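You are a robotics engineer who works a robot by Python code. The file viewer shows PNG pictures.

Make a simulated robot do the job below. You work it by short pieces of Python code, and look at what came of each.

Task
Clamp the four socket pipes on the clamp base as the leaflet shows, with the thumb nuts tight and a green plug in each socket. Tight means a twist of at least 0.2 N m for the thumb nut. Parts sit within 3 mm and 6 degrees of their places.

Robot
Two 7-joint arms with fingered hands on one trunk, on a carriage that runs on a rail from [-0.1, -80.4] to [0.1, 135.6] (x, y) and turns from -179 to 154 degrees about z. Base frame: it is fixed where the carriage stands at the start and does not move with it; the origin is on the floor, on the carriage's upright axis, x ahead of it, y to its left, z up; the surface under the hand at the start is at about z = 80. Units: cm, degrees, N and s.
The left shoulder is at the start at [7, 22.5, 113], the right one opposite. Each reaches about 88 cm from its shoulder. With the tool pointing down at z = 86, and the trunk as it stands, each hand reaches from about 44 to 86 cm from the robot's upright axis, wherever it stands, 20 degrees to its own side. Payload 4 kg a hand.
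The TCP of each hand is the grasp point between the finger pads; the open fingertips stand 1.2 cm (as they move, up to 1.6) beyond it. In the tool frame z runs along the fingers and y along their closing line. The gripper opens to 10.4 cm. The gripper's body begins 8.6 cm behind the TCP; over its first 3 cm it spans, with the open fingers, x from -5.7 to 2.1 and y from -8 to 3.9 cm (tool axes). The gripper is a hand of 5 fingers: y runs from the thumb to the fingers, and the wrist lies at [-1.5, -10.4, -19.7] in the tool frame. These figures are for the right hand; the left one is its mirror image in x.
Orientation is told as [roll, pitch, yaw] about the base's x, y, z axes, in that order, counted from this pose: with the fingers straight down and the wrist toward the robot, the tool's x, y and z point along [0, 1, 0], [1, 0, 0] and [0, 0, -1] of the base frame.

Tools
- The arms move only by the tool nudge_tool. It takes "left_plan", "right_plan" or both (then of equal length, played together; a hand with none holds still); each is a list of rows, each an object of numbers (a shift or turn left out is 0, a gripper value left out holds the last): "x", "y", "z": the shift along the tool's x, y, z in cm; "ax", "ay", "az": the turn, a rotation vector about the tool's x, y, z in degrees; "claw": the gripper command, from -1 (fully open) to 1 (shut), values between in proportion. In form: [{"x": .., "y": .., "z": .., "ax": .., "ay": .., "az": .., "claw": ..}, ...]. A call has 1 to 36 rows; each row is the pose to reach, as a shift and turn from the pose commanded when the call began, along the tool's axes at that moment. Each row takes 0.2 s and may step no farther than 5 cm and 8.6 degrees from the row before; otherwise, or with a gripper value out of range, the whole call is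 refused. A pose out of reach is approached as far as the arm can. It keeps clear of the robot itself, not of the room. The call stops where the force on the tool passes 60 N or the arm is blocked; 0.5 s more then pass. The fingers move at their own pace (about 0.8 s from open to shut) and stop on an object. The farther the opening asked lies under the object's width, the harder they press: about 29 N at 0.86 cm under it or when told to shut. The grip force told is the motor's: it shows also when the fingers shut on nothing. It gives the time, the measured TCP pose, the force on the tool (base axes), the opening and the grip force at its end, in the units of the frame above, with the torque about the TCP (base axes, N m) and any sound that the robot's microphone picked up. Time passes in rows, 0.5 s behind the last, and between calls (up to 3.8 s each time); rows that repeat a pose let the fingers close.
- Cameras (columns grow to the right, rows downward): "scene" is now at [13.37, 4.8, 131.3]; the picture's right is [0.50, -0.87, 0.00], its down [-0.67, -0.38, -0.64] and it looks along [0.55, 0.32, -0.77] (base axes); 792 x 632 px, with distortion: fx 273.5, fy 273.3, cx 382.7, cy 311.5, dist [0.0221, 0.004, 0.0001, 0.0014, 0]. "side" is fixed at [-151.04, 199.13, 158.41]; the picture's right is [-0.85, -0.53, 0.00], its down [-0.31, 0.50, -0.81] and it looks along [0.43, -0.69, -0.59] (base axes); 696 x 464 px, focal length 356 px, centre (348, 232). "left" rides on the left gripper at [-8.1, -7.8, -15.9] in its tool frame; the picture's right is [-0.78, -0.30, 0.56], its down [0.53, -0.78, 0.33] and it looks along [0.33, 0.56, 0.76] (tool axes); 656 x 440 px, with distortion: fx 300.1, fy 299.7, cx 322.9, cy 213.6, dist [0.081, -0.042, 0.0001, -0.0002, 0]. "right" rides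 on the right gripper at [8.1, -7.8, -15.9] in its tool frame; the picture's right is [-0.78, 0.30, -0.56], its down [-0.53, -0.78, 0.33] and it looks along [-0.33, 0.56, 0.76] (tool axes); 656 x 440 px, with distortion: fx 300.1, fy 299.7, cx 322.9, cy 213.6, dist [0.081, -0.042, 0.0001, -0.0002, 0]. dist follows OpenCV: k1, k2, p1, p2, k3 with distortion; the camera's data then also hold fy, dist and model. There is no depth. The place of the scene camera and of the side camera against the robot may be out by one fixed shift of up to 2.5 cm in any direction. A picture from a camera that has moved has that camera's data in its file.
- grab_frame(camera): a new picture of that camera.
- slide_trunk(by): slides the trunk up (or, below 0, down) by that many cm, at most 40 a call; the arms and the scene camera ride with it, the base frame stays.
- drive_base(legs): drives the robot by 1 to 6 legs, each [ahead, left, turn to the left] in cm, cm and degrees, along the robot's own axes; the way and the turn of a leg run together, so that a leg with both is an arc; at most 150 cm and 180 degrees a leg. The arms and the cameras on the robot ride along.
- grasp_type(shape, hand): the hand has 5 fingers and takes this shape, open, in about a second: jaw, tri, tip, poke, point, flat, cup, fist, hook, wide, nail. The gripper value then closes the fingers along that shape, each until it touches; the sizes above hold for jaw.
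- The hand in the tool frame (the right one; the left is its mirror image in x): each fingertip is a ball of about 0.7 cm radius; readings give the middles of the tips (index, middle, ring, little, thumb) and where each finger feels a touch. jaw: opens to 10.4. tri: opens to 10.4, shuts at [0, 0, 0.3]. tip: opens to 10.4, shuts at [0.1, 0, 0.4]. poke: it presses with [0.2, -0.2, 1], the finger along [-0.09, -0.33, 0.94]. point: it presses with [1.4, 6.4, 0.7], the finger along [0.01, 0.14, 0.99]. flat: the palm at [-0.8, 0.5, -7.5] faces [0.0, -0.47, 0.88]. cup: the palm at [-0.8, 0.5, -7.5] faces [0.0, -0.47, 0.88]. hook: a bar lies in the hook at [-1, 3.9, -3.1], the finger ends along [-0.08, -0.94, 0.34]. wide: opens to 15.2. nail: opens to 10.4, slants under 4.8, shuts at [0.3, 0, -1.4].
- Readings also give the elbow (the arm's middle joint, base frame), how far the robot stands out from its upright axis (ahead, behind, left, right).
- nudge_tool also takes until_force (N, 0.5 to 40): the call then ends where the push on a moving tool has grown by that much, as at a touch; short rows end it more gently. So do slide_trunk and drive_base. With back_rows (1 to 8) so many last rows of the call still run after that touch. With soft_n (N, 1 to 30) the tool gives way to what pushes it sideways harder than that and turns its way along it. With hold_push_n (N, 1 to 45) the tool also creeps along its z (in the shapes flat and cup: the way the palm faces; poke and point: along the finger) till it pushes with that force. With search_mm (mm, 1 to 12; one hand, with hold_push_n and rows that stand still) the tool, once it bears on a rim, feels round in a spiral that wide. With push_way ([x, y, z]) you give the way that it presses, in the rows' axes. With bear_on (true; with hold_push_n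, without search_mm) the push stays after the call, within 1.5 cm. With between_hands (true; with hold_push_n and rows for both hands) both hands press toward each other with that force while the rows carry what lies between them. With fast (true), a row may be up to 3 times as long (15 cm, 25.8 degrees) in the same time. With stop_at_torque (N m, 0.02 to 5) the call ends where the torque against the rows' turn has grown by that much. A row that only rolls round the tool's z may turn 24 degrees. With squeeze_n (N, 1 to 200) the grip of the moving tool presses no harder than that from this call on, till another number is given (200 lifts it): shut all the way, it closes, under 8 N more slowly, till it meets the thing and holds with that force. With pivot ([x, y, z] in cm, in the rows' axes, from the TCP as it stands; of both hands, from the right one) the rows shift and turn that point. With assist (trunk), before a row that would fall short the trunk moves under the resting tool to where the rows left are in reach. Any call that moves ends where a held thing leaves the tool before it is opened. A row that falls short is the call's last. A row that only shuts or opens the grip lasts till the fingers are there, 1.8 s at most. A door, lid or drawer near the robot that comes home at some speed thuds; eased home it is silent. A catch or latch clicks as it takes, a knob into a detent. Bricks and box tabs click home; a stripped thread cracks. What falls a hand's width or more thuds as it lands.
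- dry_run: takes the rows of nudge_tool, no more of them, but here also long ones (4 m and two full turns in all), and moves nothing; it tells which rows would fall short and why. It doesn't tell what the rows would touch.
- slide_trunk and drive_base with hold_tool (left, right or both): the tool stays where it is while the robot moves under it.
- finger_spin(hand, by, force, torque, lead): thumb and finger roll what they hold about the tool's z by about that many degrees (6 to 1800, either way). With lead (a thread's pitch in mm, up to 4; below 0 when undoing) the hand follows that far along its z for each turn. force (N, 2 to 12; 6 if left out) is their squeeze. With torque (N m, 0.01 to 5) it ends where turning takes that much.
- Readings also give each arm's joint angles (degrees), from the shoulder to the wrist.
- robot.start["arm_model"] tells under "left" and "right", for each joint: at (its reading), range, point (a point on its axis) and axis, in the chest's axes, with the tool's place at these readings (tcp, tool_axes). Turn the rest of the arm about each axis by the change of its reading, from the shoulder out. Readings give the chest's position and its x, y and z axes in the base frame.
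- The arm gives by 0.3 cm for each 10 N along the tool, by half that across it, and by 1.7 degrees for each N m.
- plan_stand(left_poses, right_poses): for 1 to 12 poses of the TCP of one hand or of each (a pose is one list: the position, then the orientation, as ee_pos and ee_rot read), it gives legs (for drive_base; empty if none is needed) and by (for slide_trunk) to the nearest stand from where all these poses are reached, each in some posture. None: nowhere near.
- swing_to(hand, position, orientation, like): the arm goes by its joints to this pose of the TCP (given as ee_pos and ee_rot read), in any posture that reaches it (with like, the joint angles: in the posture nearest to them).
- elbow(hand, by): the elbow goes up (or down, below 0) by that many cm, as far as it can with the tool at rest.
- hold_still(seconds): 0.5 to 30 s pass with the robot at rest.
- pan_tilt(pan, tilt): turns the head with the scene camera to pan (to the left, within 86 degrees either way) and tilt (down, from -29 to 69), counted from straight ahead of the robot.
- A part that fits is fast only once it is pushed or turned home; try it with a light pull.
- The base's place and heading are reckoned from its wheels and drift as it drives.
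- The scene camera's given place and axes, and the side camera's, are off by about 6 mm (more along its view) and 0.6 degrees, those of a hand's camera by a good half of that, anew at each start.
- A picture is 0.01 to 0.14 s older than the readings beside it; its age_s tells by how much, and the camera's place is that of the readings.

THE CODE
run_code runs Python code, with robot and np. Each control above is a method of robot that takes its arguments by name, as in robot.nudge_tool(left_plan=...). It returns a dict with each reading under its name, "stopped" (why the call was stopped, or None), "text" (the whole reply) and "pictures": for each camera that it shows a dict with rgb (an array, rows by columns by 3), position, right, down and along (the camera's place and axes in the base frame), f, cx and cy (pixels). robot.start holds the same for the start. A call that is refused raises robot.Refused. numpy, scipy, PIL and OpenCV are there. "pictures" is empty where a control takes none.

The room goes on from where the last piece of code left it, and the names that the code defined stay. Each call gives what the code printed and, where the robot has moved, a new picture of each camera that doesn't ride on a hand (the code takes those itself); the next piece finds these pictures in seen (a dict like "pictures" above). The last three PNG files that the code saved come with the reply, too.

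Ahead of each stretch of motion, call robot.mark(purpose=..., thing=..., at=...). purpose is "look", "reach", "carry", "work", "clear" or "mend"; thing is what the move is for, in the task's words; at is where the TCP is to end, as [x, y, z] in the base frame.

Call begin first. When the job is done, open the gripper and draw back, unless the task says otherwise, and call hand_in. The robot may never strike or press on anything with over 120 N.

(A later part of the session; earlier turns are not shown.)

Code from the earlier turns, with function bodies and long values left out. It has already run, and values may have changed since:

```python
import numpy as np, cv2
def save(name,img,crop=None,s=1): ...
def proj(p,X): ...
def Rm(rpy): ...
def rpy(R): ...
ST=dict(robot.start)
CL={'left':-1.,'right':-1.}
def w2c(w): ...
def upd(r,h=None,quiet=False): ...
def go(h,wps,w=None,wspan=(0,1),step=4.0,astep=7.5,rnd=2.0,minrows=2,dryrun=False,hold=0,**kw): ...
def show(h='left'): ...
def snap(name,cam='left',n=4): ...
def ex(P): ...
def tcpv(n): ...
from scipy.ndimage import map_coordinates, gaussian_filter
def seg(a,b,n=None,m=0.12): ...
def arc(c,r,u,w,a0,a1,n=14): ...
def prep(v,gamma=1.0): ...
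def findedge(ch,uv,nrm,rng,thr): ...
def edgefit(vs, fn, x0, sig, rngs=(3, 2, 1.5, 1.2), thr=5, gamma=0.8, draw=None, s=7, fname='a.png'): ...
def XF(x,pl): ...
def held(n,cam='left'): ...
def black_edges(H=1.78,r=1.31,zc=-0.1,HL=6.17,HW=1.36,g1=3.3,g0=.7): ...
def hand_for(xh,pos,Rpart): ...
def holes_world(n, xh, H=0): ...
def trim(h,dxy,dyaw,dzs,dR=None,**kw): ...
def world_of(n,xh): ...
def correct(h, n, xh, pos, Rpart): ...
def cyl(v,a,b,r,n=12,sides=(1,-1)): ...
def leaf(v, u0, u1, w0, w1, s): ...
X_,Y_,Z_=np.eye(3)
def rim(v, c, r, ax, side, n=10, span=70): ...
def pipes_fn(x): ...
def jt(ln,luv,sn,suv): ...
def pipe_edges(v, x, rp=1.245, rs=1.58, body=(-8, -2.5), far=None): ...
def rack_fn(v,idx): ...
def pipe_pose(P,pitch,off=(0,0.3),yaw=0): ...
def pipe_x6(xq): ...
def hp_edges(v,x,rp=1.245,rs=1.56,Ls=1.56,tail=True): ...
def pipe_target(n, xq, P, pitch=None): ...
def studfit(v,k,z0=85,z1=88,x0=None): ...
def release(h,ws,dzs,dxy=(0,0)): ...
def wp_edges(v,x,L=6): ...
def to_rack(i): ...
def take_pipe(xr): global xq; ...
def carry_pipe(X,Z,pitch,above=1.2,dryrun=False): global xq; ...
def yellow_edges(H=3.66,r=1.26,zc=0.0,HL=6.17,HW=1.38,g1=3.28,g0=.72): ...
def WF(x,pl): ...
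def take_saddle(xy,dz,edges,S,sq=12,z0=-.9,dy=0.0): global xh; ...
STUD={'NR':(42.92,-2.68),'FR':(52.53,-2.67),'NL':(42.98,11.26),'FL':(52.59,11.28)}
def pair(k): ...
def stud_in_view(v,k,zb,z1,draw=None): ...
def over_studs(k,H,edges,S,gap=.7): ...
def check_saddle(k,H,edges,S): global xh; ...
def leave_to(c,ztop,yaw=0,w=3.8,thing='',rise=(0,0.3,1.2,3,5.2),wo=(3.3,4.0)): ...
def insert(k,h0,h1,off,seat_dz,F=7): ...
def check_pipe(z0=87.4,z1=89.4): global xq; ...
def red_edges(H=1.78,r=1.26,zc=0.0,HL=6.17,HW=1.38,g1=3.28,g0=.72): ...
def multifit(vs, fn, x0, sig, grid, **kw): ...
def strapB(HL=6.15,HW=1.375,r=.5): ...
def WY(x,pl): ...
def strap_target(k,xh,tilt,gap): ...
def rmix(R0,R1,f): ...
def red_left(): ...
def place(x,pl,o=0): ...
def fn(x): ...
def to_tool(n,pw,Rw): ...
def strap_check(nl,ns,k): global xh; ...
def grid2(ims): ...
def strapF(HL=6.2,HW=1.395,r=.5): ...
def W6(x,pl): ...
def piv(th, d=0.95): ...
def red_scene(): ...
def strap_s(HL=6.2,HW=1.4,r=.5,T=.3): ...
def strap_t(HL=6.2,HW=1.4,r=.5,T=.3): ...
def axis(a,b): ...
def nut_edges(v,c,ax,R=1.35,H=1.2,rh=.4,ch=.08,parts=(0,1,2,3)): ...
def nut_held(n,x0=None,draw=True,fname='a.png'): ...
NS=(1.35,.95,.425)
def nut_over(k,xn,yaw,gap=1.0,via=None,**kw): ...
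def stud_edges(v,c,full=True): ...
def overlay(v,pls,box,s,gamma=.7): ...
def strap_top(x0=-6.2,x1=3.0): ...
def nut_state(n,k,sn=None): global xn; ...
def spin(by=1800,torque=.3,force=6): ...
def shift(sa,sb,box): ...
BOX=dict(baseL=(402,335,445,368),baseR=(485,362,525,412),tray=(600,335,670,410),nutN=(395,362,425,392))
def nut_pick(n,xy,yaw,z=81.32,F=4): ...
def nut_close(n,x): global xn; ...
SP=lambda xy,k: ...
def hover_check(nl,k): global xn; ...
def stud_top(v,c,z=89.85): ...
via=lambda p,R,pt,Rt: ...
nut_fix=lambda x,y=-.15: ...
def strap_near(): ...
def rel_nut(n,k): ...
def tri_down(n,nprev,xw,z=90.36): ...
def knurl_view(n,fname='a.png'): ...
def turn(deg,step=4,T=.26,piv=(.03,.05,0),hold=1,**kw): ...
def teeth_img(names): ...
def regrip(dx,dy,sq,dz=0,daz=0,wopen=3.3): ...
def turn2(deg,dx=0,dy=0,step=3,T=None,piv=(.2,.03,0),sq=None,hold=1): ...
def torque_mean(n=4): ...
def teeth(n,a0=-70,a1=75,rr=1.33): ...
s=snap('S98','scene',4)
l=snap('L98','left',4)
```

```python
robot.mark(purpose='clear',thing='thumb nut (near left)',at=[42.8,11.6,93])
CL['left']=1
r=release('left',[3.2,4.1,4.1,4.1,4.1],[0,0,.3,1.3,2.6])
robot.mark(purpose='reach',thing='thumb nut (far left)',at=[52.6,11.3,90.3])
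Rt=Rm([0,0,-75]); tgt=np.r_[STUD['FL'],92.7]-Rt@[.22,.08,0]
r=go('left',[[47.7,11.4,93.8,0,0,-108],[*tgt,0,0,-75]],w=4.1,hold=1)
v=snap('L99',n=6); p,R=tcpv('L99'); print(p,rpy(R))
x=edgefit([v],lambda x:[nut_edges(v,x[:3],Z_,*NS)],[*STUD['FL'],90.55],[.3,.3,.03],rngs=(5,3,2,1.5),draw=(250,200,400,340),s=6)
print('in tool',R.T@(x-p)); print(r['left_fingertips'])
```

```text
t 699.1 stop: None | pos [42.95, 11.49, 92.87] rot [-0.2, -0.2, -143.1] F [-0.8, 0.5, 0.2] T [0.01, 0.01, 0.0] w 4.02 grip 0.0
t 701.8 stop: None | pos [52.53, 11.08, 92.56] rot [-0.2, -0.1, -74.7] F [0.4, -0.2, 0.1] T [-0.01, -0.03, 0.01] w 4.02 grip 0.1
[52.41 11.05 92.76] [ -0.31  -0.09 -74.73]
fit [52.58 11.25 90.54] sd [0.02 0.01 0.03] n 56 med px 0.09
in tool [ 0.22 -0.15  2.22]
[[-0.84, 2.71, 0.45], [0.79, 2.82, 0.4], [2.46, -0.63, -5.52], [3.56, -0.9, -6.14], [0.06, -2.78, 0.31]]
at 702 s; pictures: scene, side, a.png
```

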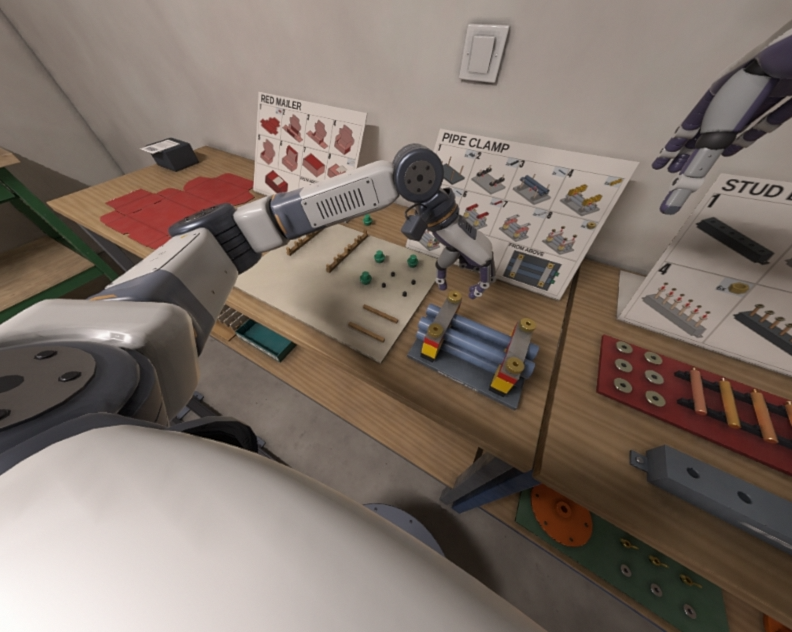

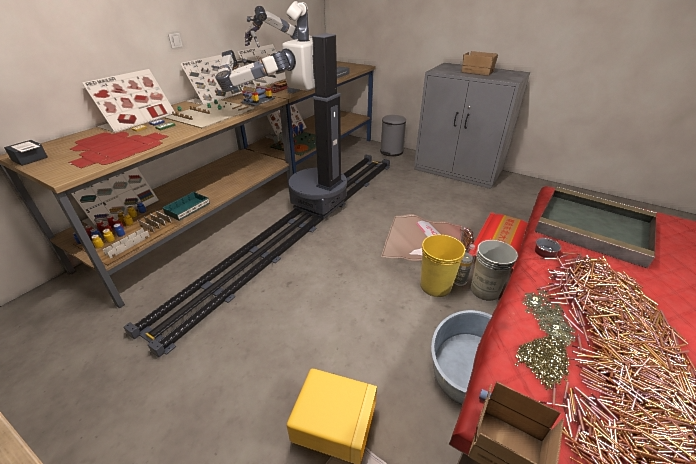

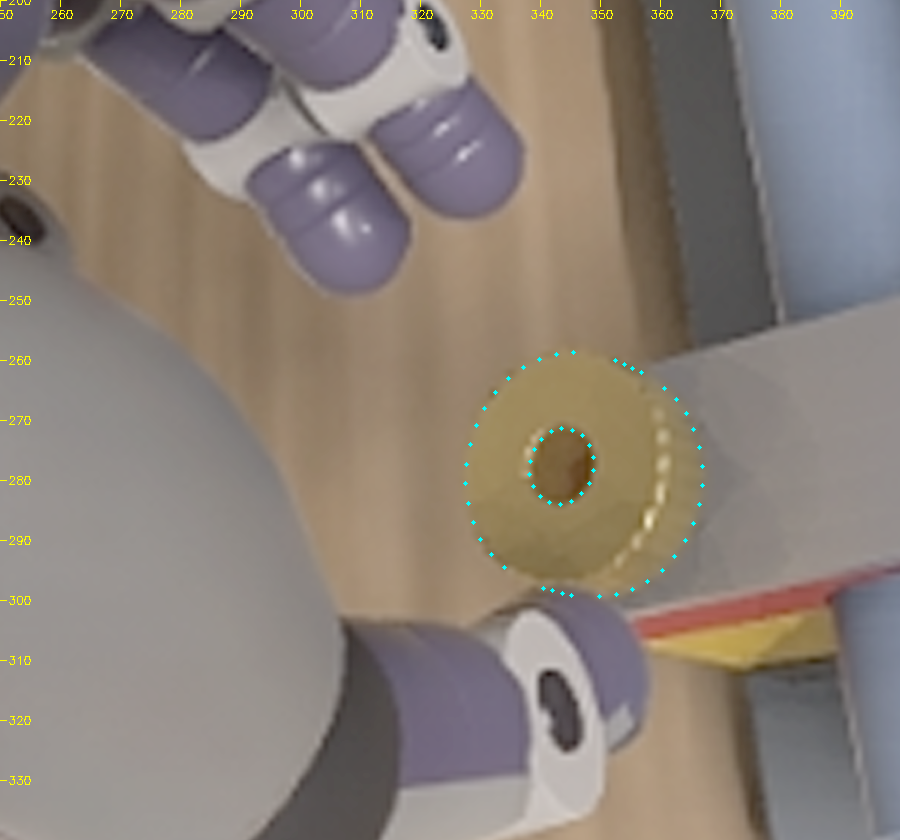

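```python
def tri_down2(n,nprev,xw,off=(.22,.08),z=90.3):
    p,R=tcpv(nprev); return tri_down(n,nprev,np.r_[xw[:2],0]-R@[off[0],off[1]-.03,0],z)
r,xt=tri_down2('L100','L99',x)
show()
```

```text
t 703.4 stop: None | pos [52.4, 11.35, 90.16] rot [-0.1, -0.2, -74.8] F [-0.1, 0.2, -0.5] T [0.0, 0.0, -0.01] w 4.02 grip 0.1
None
fit [52.53 11.17 90.56] sd [0.02 0.01 0.03] n 57 med px 0.12
nut in tool [ 0.25  0.21 -0.28]
settled [52.24 11.3  90.28] [ -0.28  -0.02 -74.92]
at 703 s; pictures: scene, side, a.png
```

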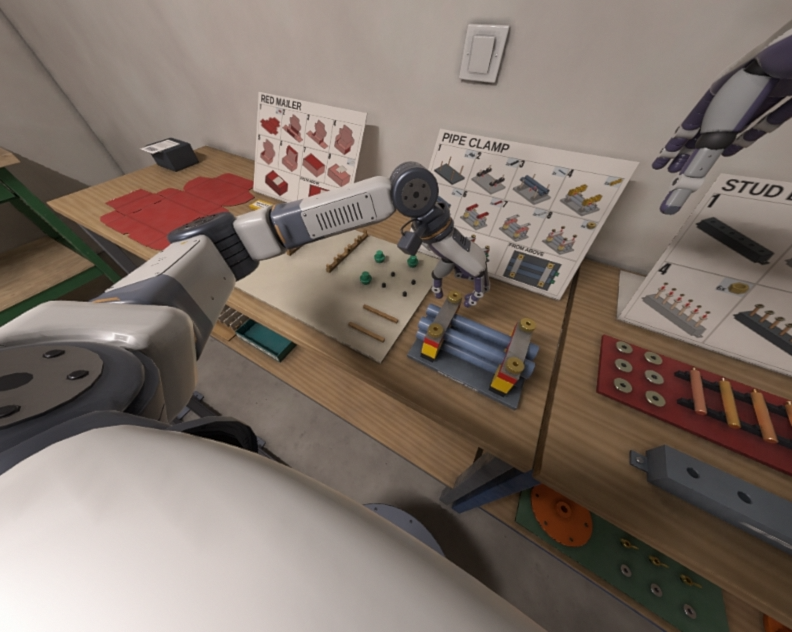

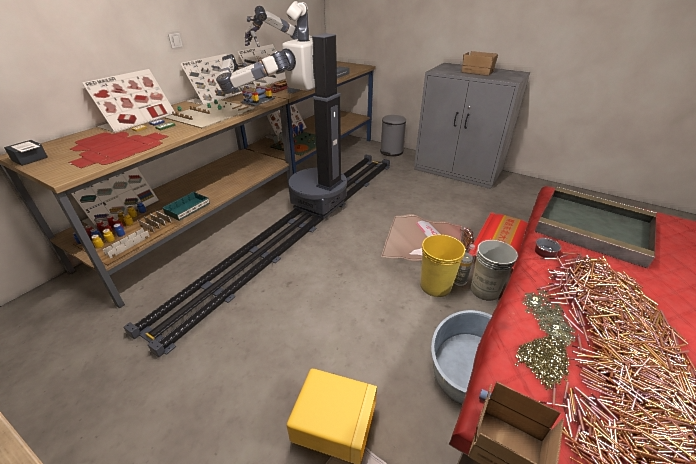

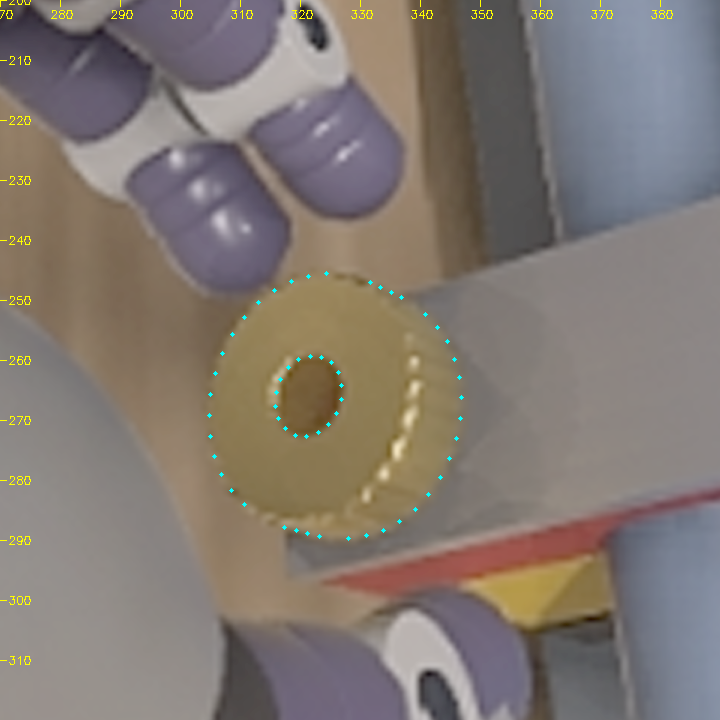

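```python
robot.mark(purpose='work',thing='thumb nut (far left)',at=[52.4,11.3,90.2])
rows=[dict(x=.04,y=.12,claw=w2c(3.4))]+[dict(x=.04,y=.12,claw=1)]*6
r=upd(robot.nudge_tool(left_plan=rows,squeeze_n=20),'left'); CL['left']=1
print(r['left_fingertips'],r['left_touch'])
xt=knurl_view('L101','a.png')
```

```text
t 706.0 stop: None | pos [52.25, 11.17, 90.22] rot [-0.2, -0.1, -74.9] F [-2.3, -2.7, -0.7] T [-0.08, 0.01, -0.01] w 1.68 grip 20.6
[[-0.83, 1.26, 0.43], [0.97, 1.37, 0.38], [2.45, -0.62, -6.41], [3.58, -0.64, -7.0], [-0.15, -1.79, 0.17]] [[-0.68, 0.92, 0.39], [0.89, 1.1, 0.39], None, None, [0.0, -1.43, 0.18]]
fit [52.57 11.37 90.54] sd [0.02 0.01 0.03] n 34 med px 0.14
nut [52.57 11.37 90.54] in tool [ 0.28  0.   -0.28] yaw [ -0.19  -0.03 -74.88]
at 706 s; pictures: scene, side, a.png
```

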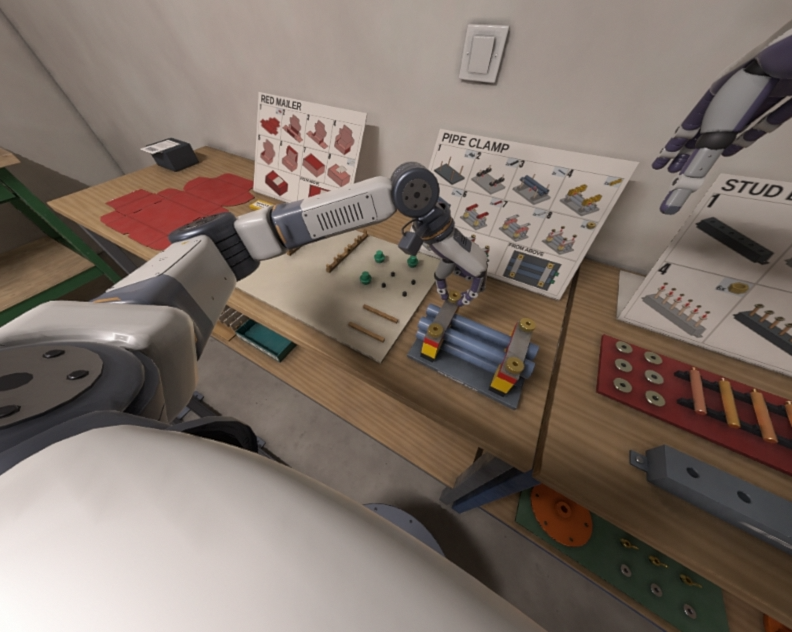

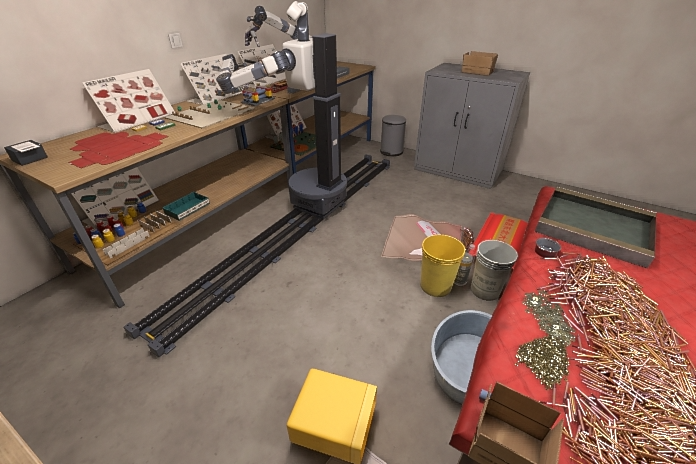

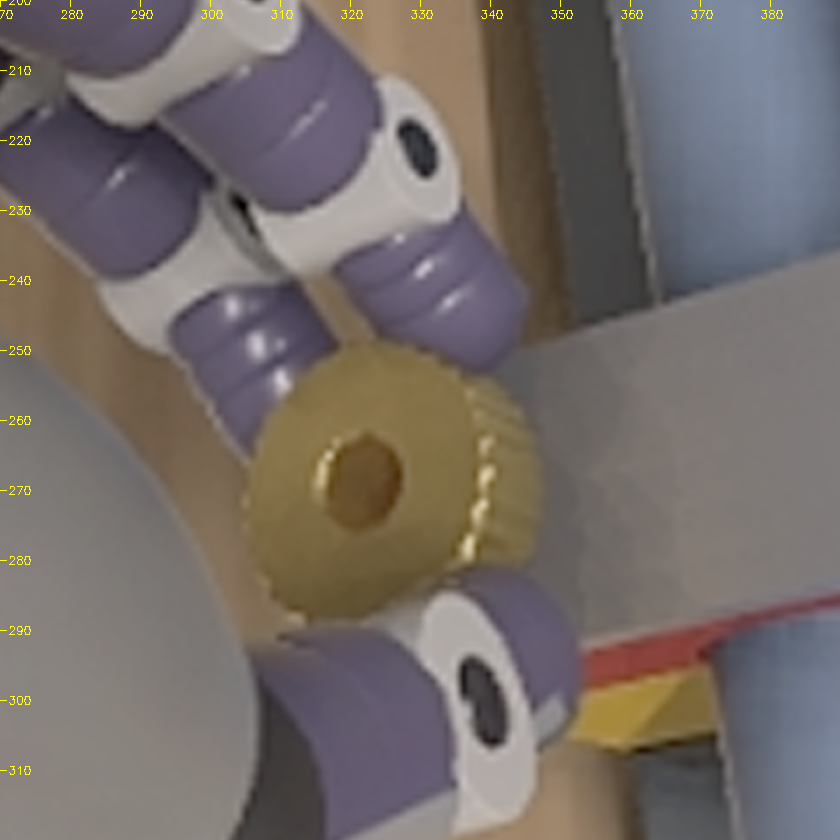

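```python
r=turn2(16,dx=.05,dy=-.03,step=4,piv=(.25,0,0),sq=21)
xt=knurl_view('L102','a.png')
```

```text
t 707.2 stop: None | pos [52.26, 11.21, 90.22] rot [-0.2, -0.5, -90.9] F [-1.1, -3.1, 0.8] T [-0.04, 0.0, 0.06] w 1.6 grip 21.1
tips [[-0.83, 1.26, 0.43], [0.71, 1.34, 0.44], [-0.15, -1.79, 0.17]] touch [[-0.58, 1.0, 0.44], [0.66, 1.19, 0.47], [-0.04, -1.45, 0.2]] []
fit [52.63 11.25 90.55] sd [0.02 0.02 0.03] n 34 med px 0.12
nut [52.63 11.25 90.55] in tool [ 0.23 -0.03 -0.3 ] yaw [ -0.18  -0.38 -91.02]
at 707 s; pictures: scene, side, a.png
```

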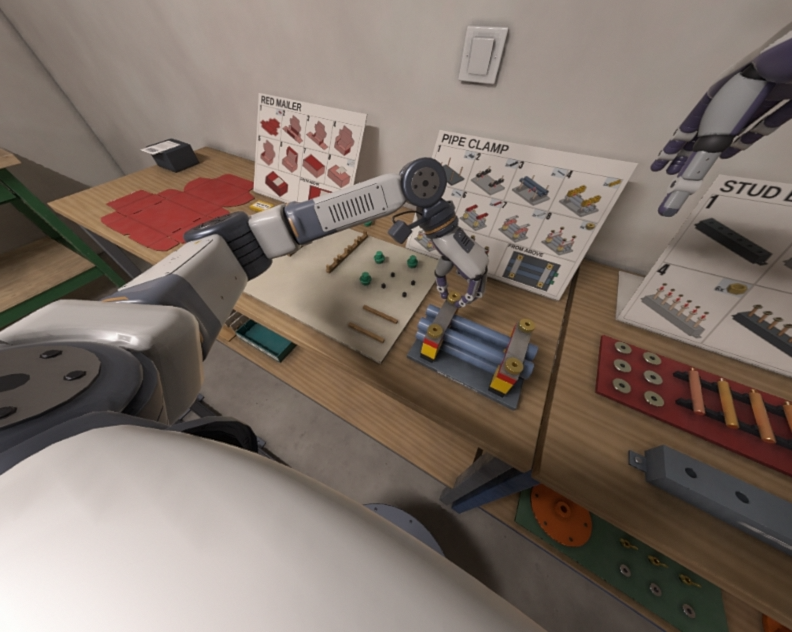

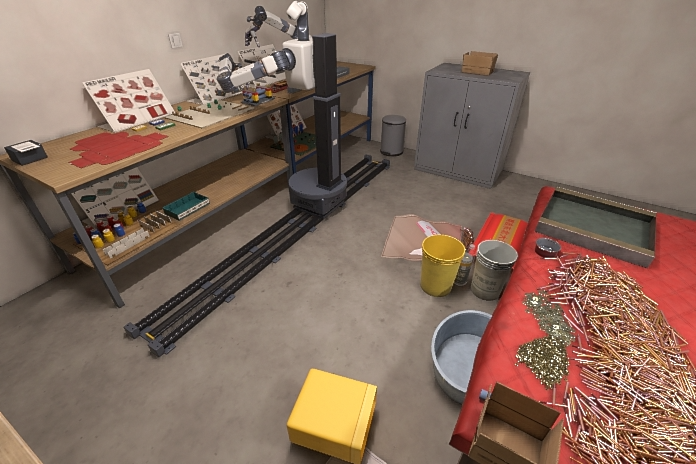

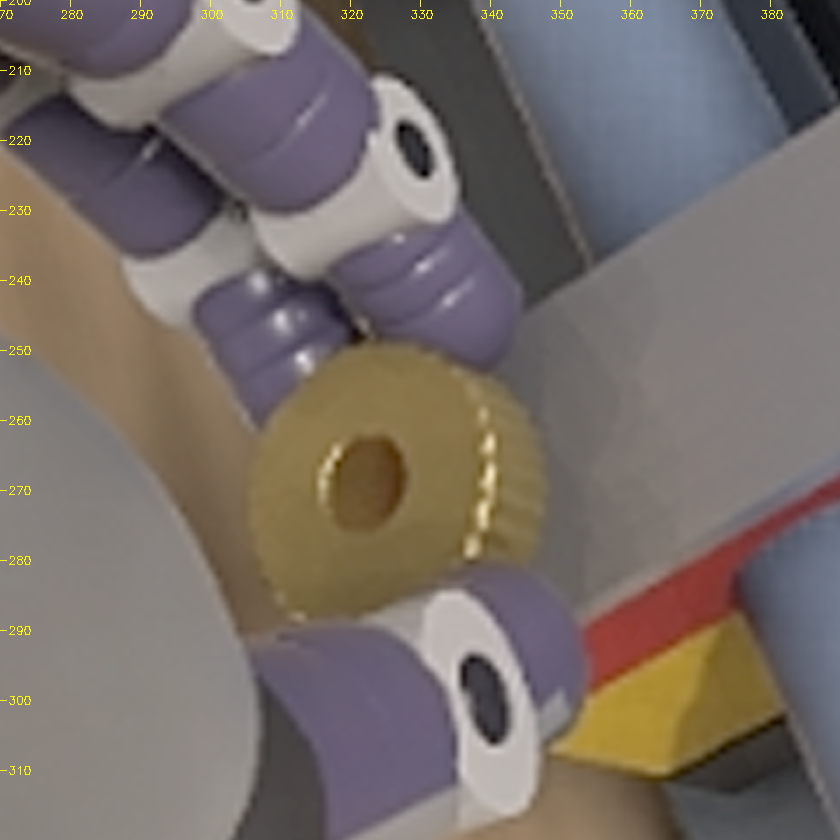

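```python
r=turn2(20,step=4,piv=(.22,0,0),sq=25)
xt=knurl_view('L103','a.png')
```

```text
t 708.8 stop: None | pos [52.25, 11.45, 90.23] rot [0.0, -0.4, -110.8] F [-3.3, -1.9, 0.2] T [-0.07, -0.01, 0.06] w 1.63 grip 24.9
tips [[-0.95, 1.29, 0.25], [1.13, 1.41, 0.4], [-0.12, -1.72, 0.24]] touch [[-0.61, 1.02, 0.31], [0.98, 1.23, 0.37], [-0.1, -1.18, 0.28]] []
fit [52.6  11.23 90.55] sd [0.01 0.02 0.03] n 34 med px 0.20
nut [52.6  11.23 90.55] in tool [ 0.36  0.08 -0.34] yaw [   0.01   -0.31 -110.83]
at 709 s; pictures: scene, side, a.png
```

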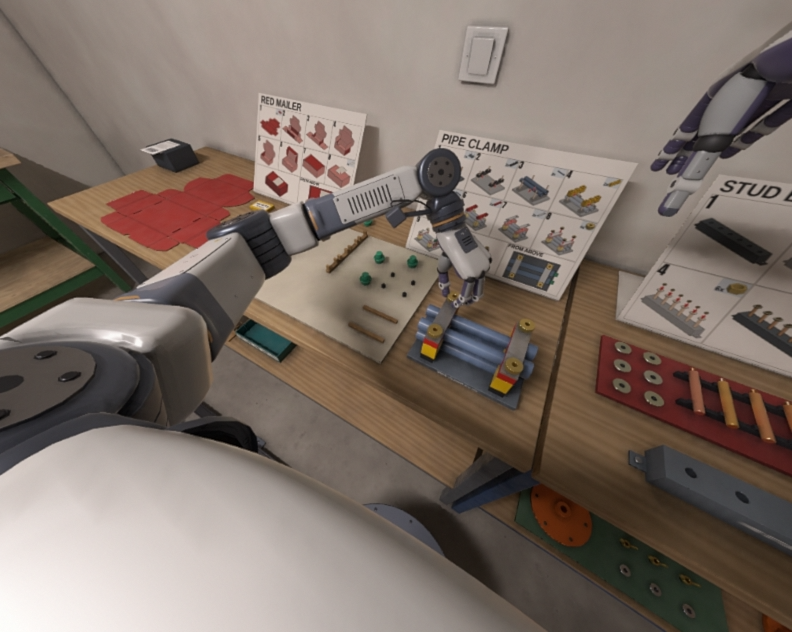

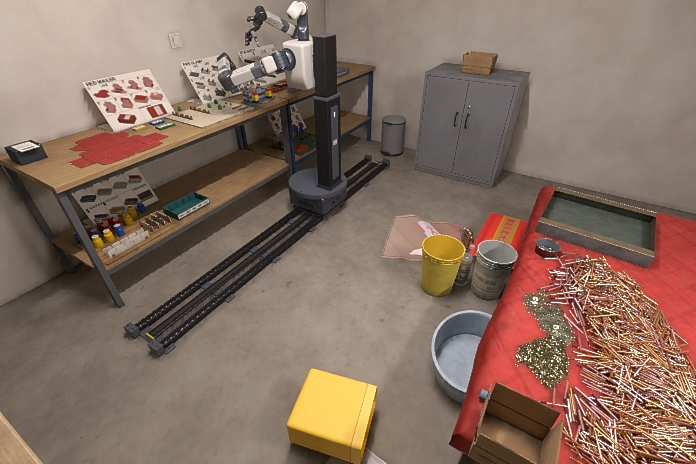

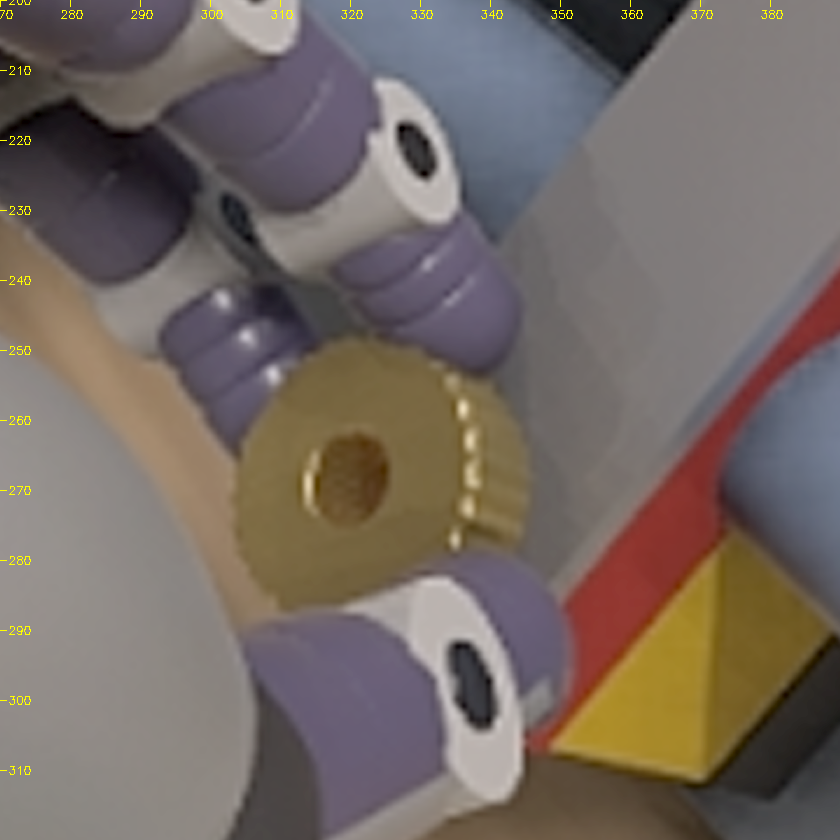

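```python
teeth_img(['L100','L101','L102','L103'])
```

```text
fit [ 0.24  0.21 -0.27] sd [0.01 0.01 0.02] n 34 med px 0.17
L100 teeth 31 401
fit [ 0.29  0.01 -0.27] sd [0.01 0.01 0.02] n 34 med px 0.14
L101 teeth 28 567
fit [ 0.25 -0.01 -0.27] sd [0.01 0.01 0.02] n 34 med px 0.12
L102 teeth 28 635
fit [ 0.4   0.11 -0.27] sd [0.01 0.01 0.02] n 34 med px 0.20
L103 teeth 32 806
at 709 s; pictures: a.png
```

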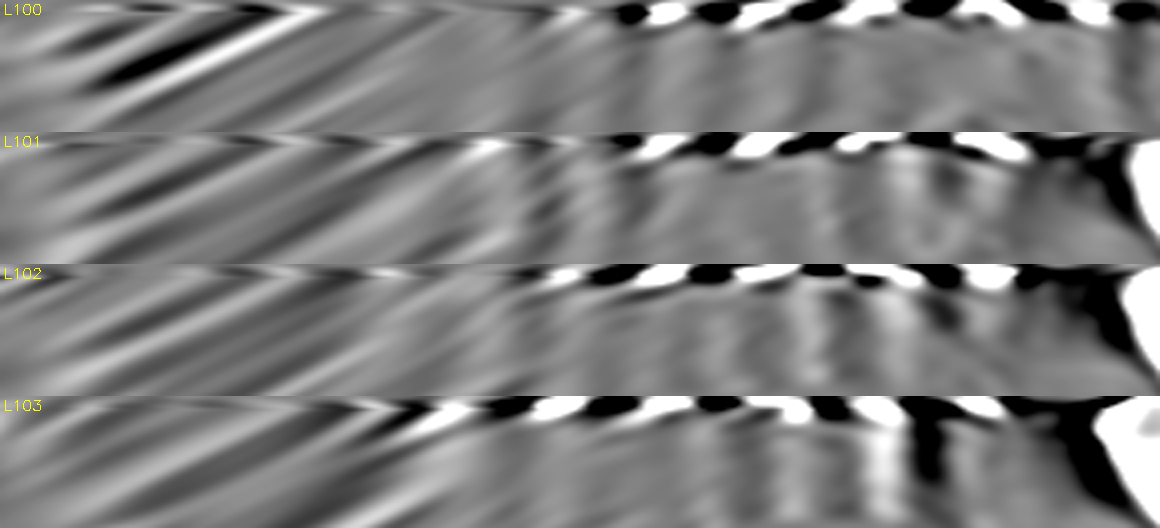

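```python
print(ST["left joints allow a turn about the tool's z of"])
r=turn2(36,dx=.12,dy=0.0,step=4,piv=(.3,0.05,0),sq=22,T=.16)
xt=knurl_view('L104','a.png')
```

```text
[120.0, -210.0]
t 711.3 stop: None | pos [52.38, 11.23, 90.31] rot [0.2, -0.5, -146.6] F [-2.6, -6.5, -0.3] T [-0.01, 0.06, 0.19] w 1.58 grip 22.4
tips [[-0.93, 1.4, 0.38], [0.81, 1.43, 0.41], [0.02, -1.76, 0.25]] touch [[-0.64, 1.05, 0.37], [0.63, 1.24, 0.43], [0.1, -1.41, 0.12]] []
fit [52.6  11.26 90.54] sd [0.01 0.02 0.03] n 34 med px 0.18
nut [52.6  11.26 90.54] in tool [ 0.05 -0.06 -0.29] yaw [   0.26   -0.47 -146.57]
at 711 s; pictures: scene, side, a.png
```

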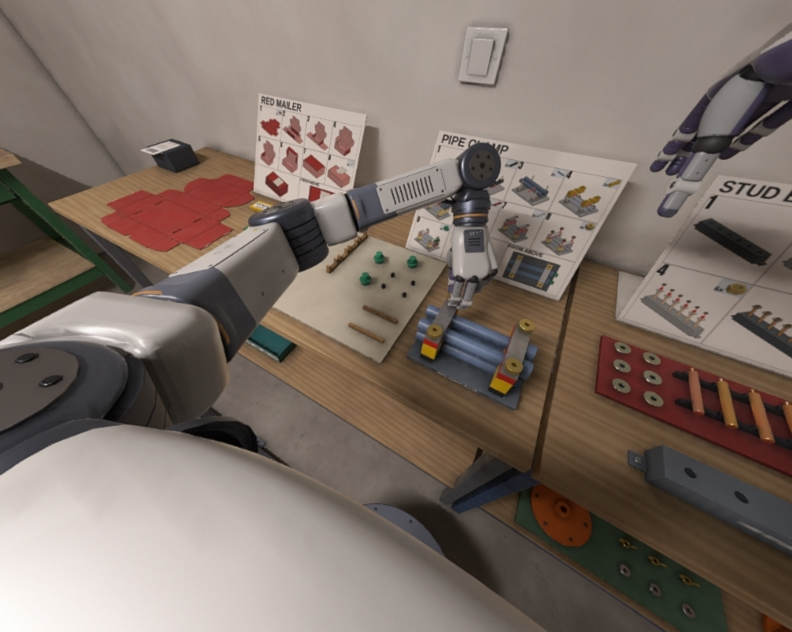

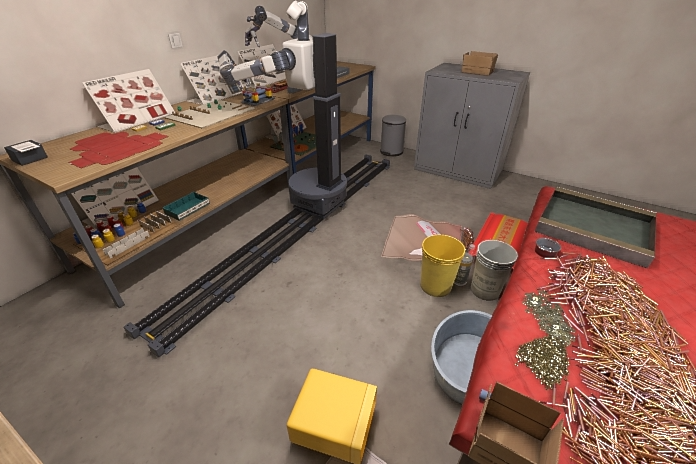

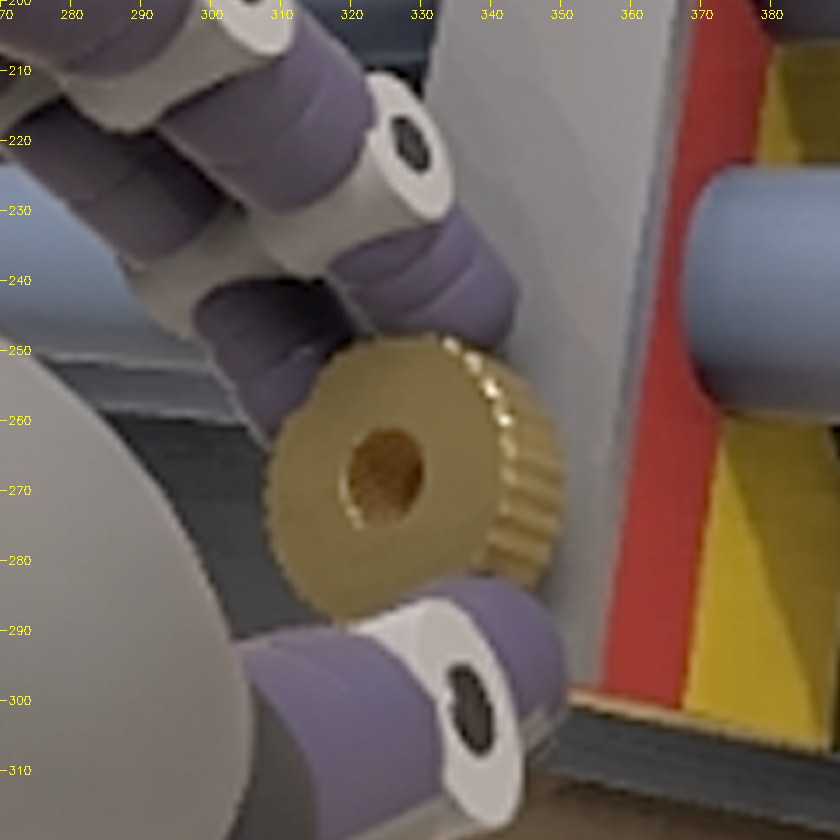

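```python
r=turn2(12,dx=-.13,dy=-0.04,step=3,piv=(.12,0.0,0),sq=26)
xt=knurl_view('L105','a.png')
```

```text
t 712.8 stop: None | pos [52.35, 11.61, 90.25] rot [0.4, -0.3, -158.9] F [-5.3, -3.1, 0.1] T [-0.03, 0.12, -0.02] w 1.65 grip 26.0
tips [[-0.83, 1.22, 0.28], [0.73, 1.63, 0.48], [0.02, -1.76, 0.25]] touch [[-0.48, 0.93, 0.37], [0.55, 1.29, 0.51], [0.14, -1.33, 0.26]] []
fit [52.54 11.34 90.55] sd [0.01 0.02 0.03] n 34 med px 0.22
nut [52.54 11.34 90.55] in tool [ 0.43  0.01 -0.19] yaw [   0.41   -0.25 -159.14]
at 713 s; pictures: scene, side, a.png
```

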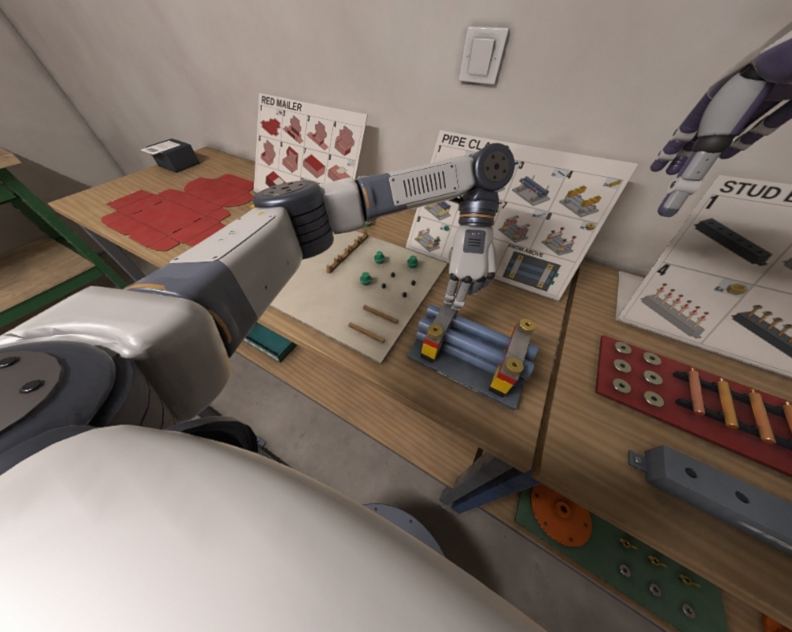

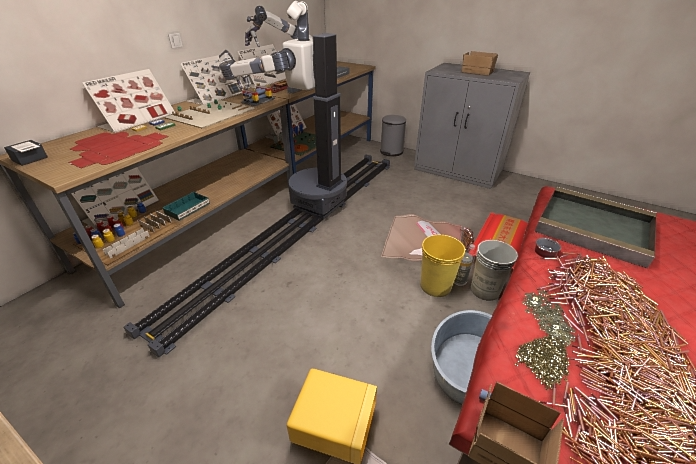

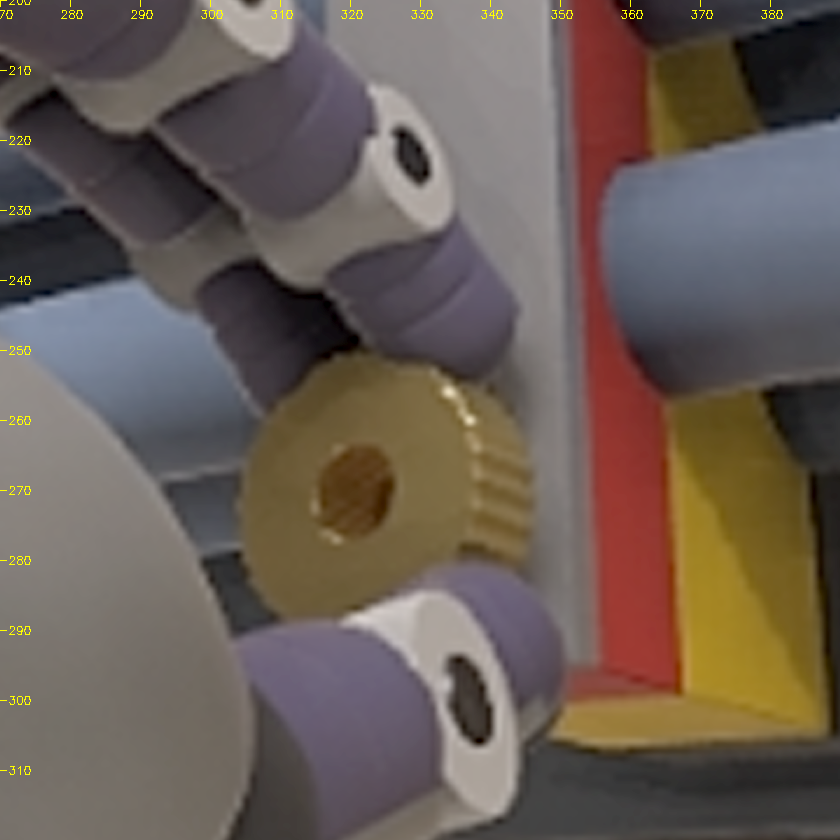

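```python
print(ST["left joints allow a turn about the tool's z of"])
r=turn2(40,dx=.08,dy=0,step=4,piv=(.3,0.02,0),sq=28,T=.27)
print(r['text'][:400])
xt=knurl_view('L106','a.png')
```

```text
[70.0, -260.0]
t 715.8 stop: None | pos [52.89, 12.53, 90.25] rot [-0.3, -0.3, 161.4] F [-1.8, 13.1, 0.4] T [0.04, 0.05, 0.01] w 1.36 grip 28.3
tips [[-0.67, 0.04, -0.08], [0.51, 1.61, 0.41], [-0.3, -1.0, 0.01]] touch [None, [0.69, 1.23, 0.41], [0.07, -0.71, 0.02]] []
clock: 715.8
left_ee_pos: [52.89, 12.53, 90.25]
left_ee_rot: [-0.3, -0.3, 161.4]
left_wrist_force: [-1.8, 13.1, 0.4]
left_ft_torque: [0.04, 0.05, 0.01]
left_width: 1.36
left_grip_force: 28.3
left_shape: tri
left_fingertips: [[-0.67, 0.04, -0.08], [0.51, 1.61, 0.41], [2.49, -0.38, -6.62], [3.71, -0.46, -7.03], [-0.3, -1.0, 0.01]]
left_touch: [-, [0.69, 1.23, 0.41], -, -, [0.07, -0.71, 0.02]]
left_j
fit [52.92 12.34 90.56] sd [0.03 0.02 0.03] n 16 med px 0.30
nut [52.92 12.34 90.56] in tool [ 0.16  0.05 -0.2 ] yaw [ -0.3   -0.48 161.36]
at 716 s; pictures: scene, side, a.png
```

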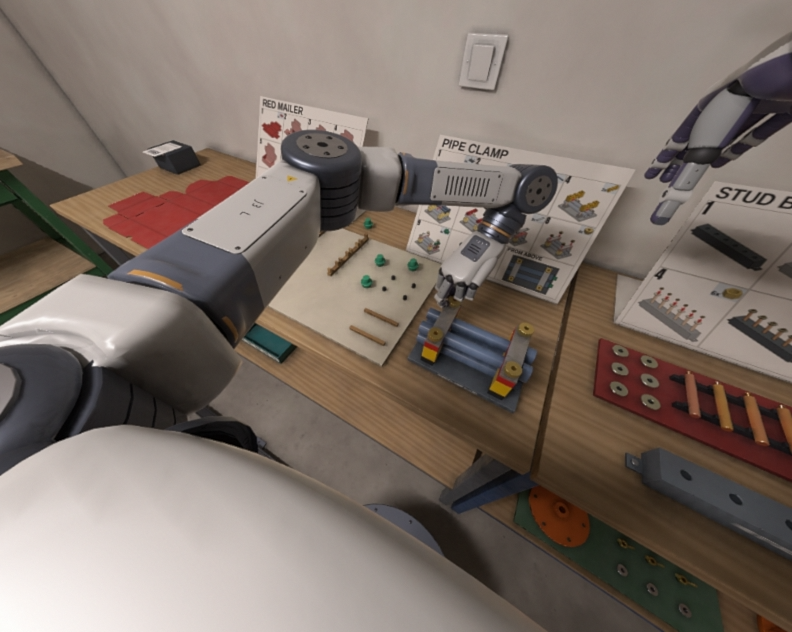

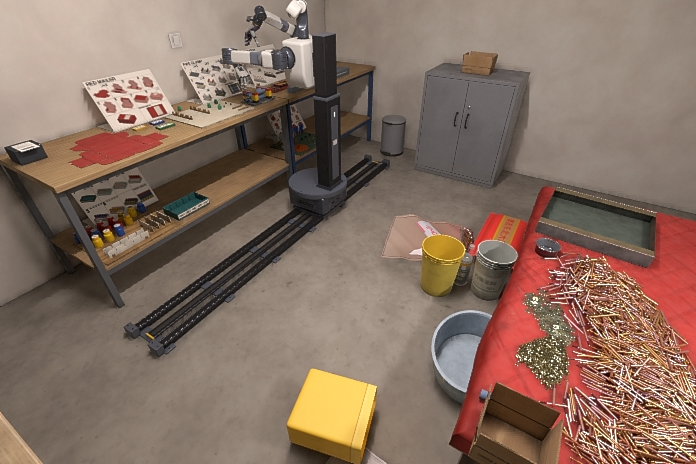

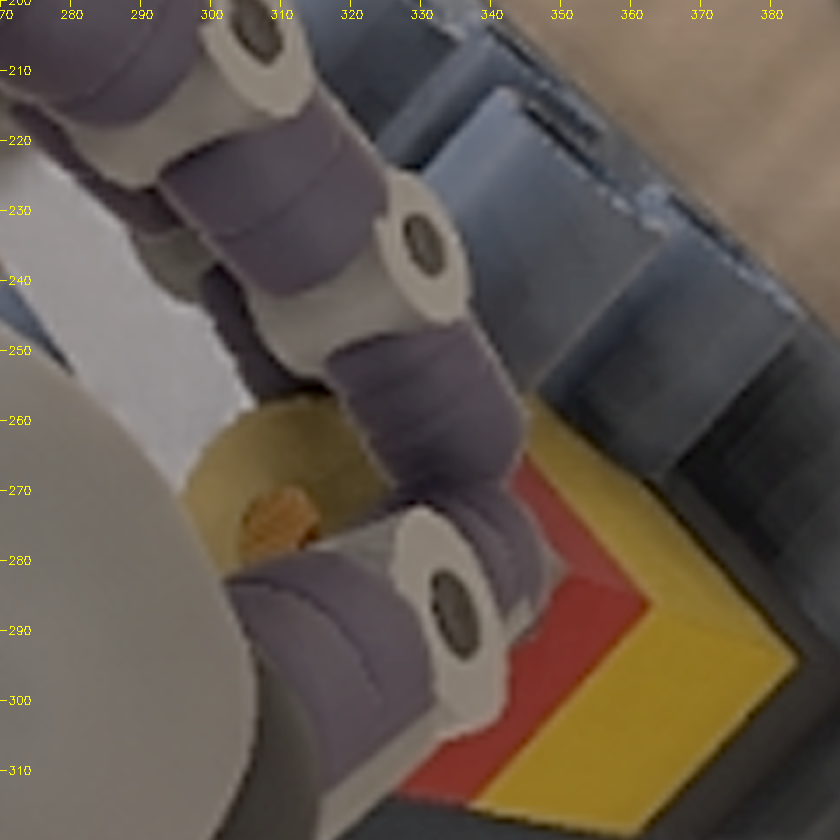

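```python
robot.mark(purpose='mend',thing='thumb nut (far left)',at=[52.5,11.3,90.3])
r=upd(robot.nudge_tool(left_plan=[dict(claw=w2c(4.2))]*3),'left'); CL['left']=w2c(4.2)
print(r['left_fingertips'],r.get('left_touch'))
v=snap('L107',n=6); p,R=tcpv('L107'); s=snap('S107','scene',6)
x=edgefit([v],lambda x:[nut_edges(v,x[:3],Z_,*NS)],[*STUD['FL'],90.55],[.3,.3,.03],rngs=(6,4,2,1.5),draw=(250,200,400,340),s=6)
print('in tool',R.T@(x-p),p,rpy(R))
for k in BOX: print(k,shift('S52','S107',BOX[k]),shift('S52','S98',BOX[k]))
save('b.png',v['rgb'],s=1.5)
```

```text
t 718.1 stop: None | pos [52.9, 12.32, 90.26] rot [-0.3, -0.3, 161.4] F [0.1, 0.1, -0.3] T [0.02, 0.03, 0.01] w 4.23 grip 0.1
[[-0.88, 2.78, 0.47], [0.92, 2.78, 0.38], [2.54, -0.72, -5.49], [3.57, -0.9, -6.22], [0.03, -2.92, 0.33]] None
fit [52.71 11.07 90.55] sd [0.02 0.01 0.03] n 51 med px 0.13
in tool [ 1.22 -0.13 -0.28] [52.98 12.27 90.28] [ -0.19  -0.39 161.38]
baseL [-0.32  2.95] [0.14 0.63]
baseR [-2.84  3.24] [-0.58  0.38]
tray [-5.14  3.34] [-0.84  0.64]
nutN [8.15 8.12] [-1.89 -0.27]
at 718 s; pictures: scene, side, a.png, b.png
```

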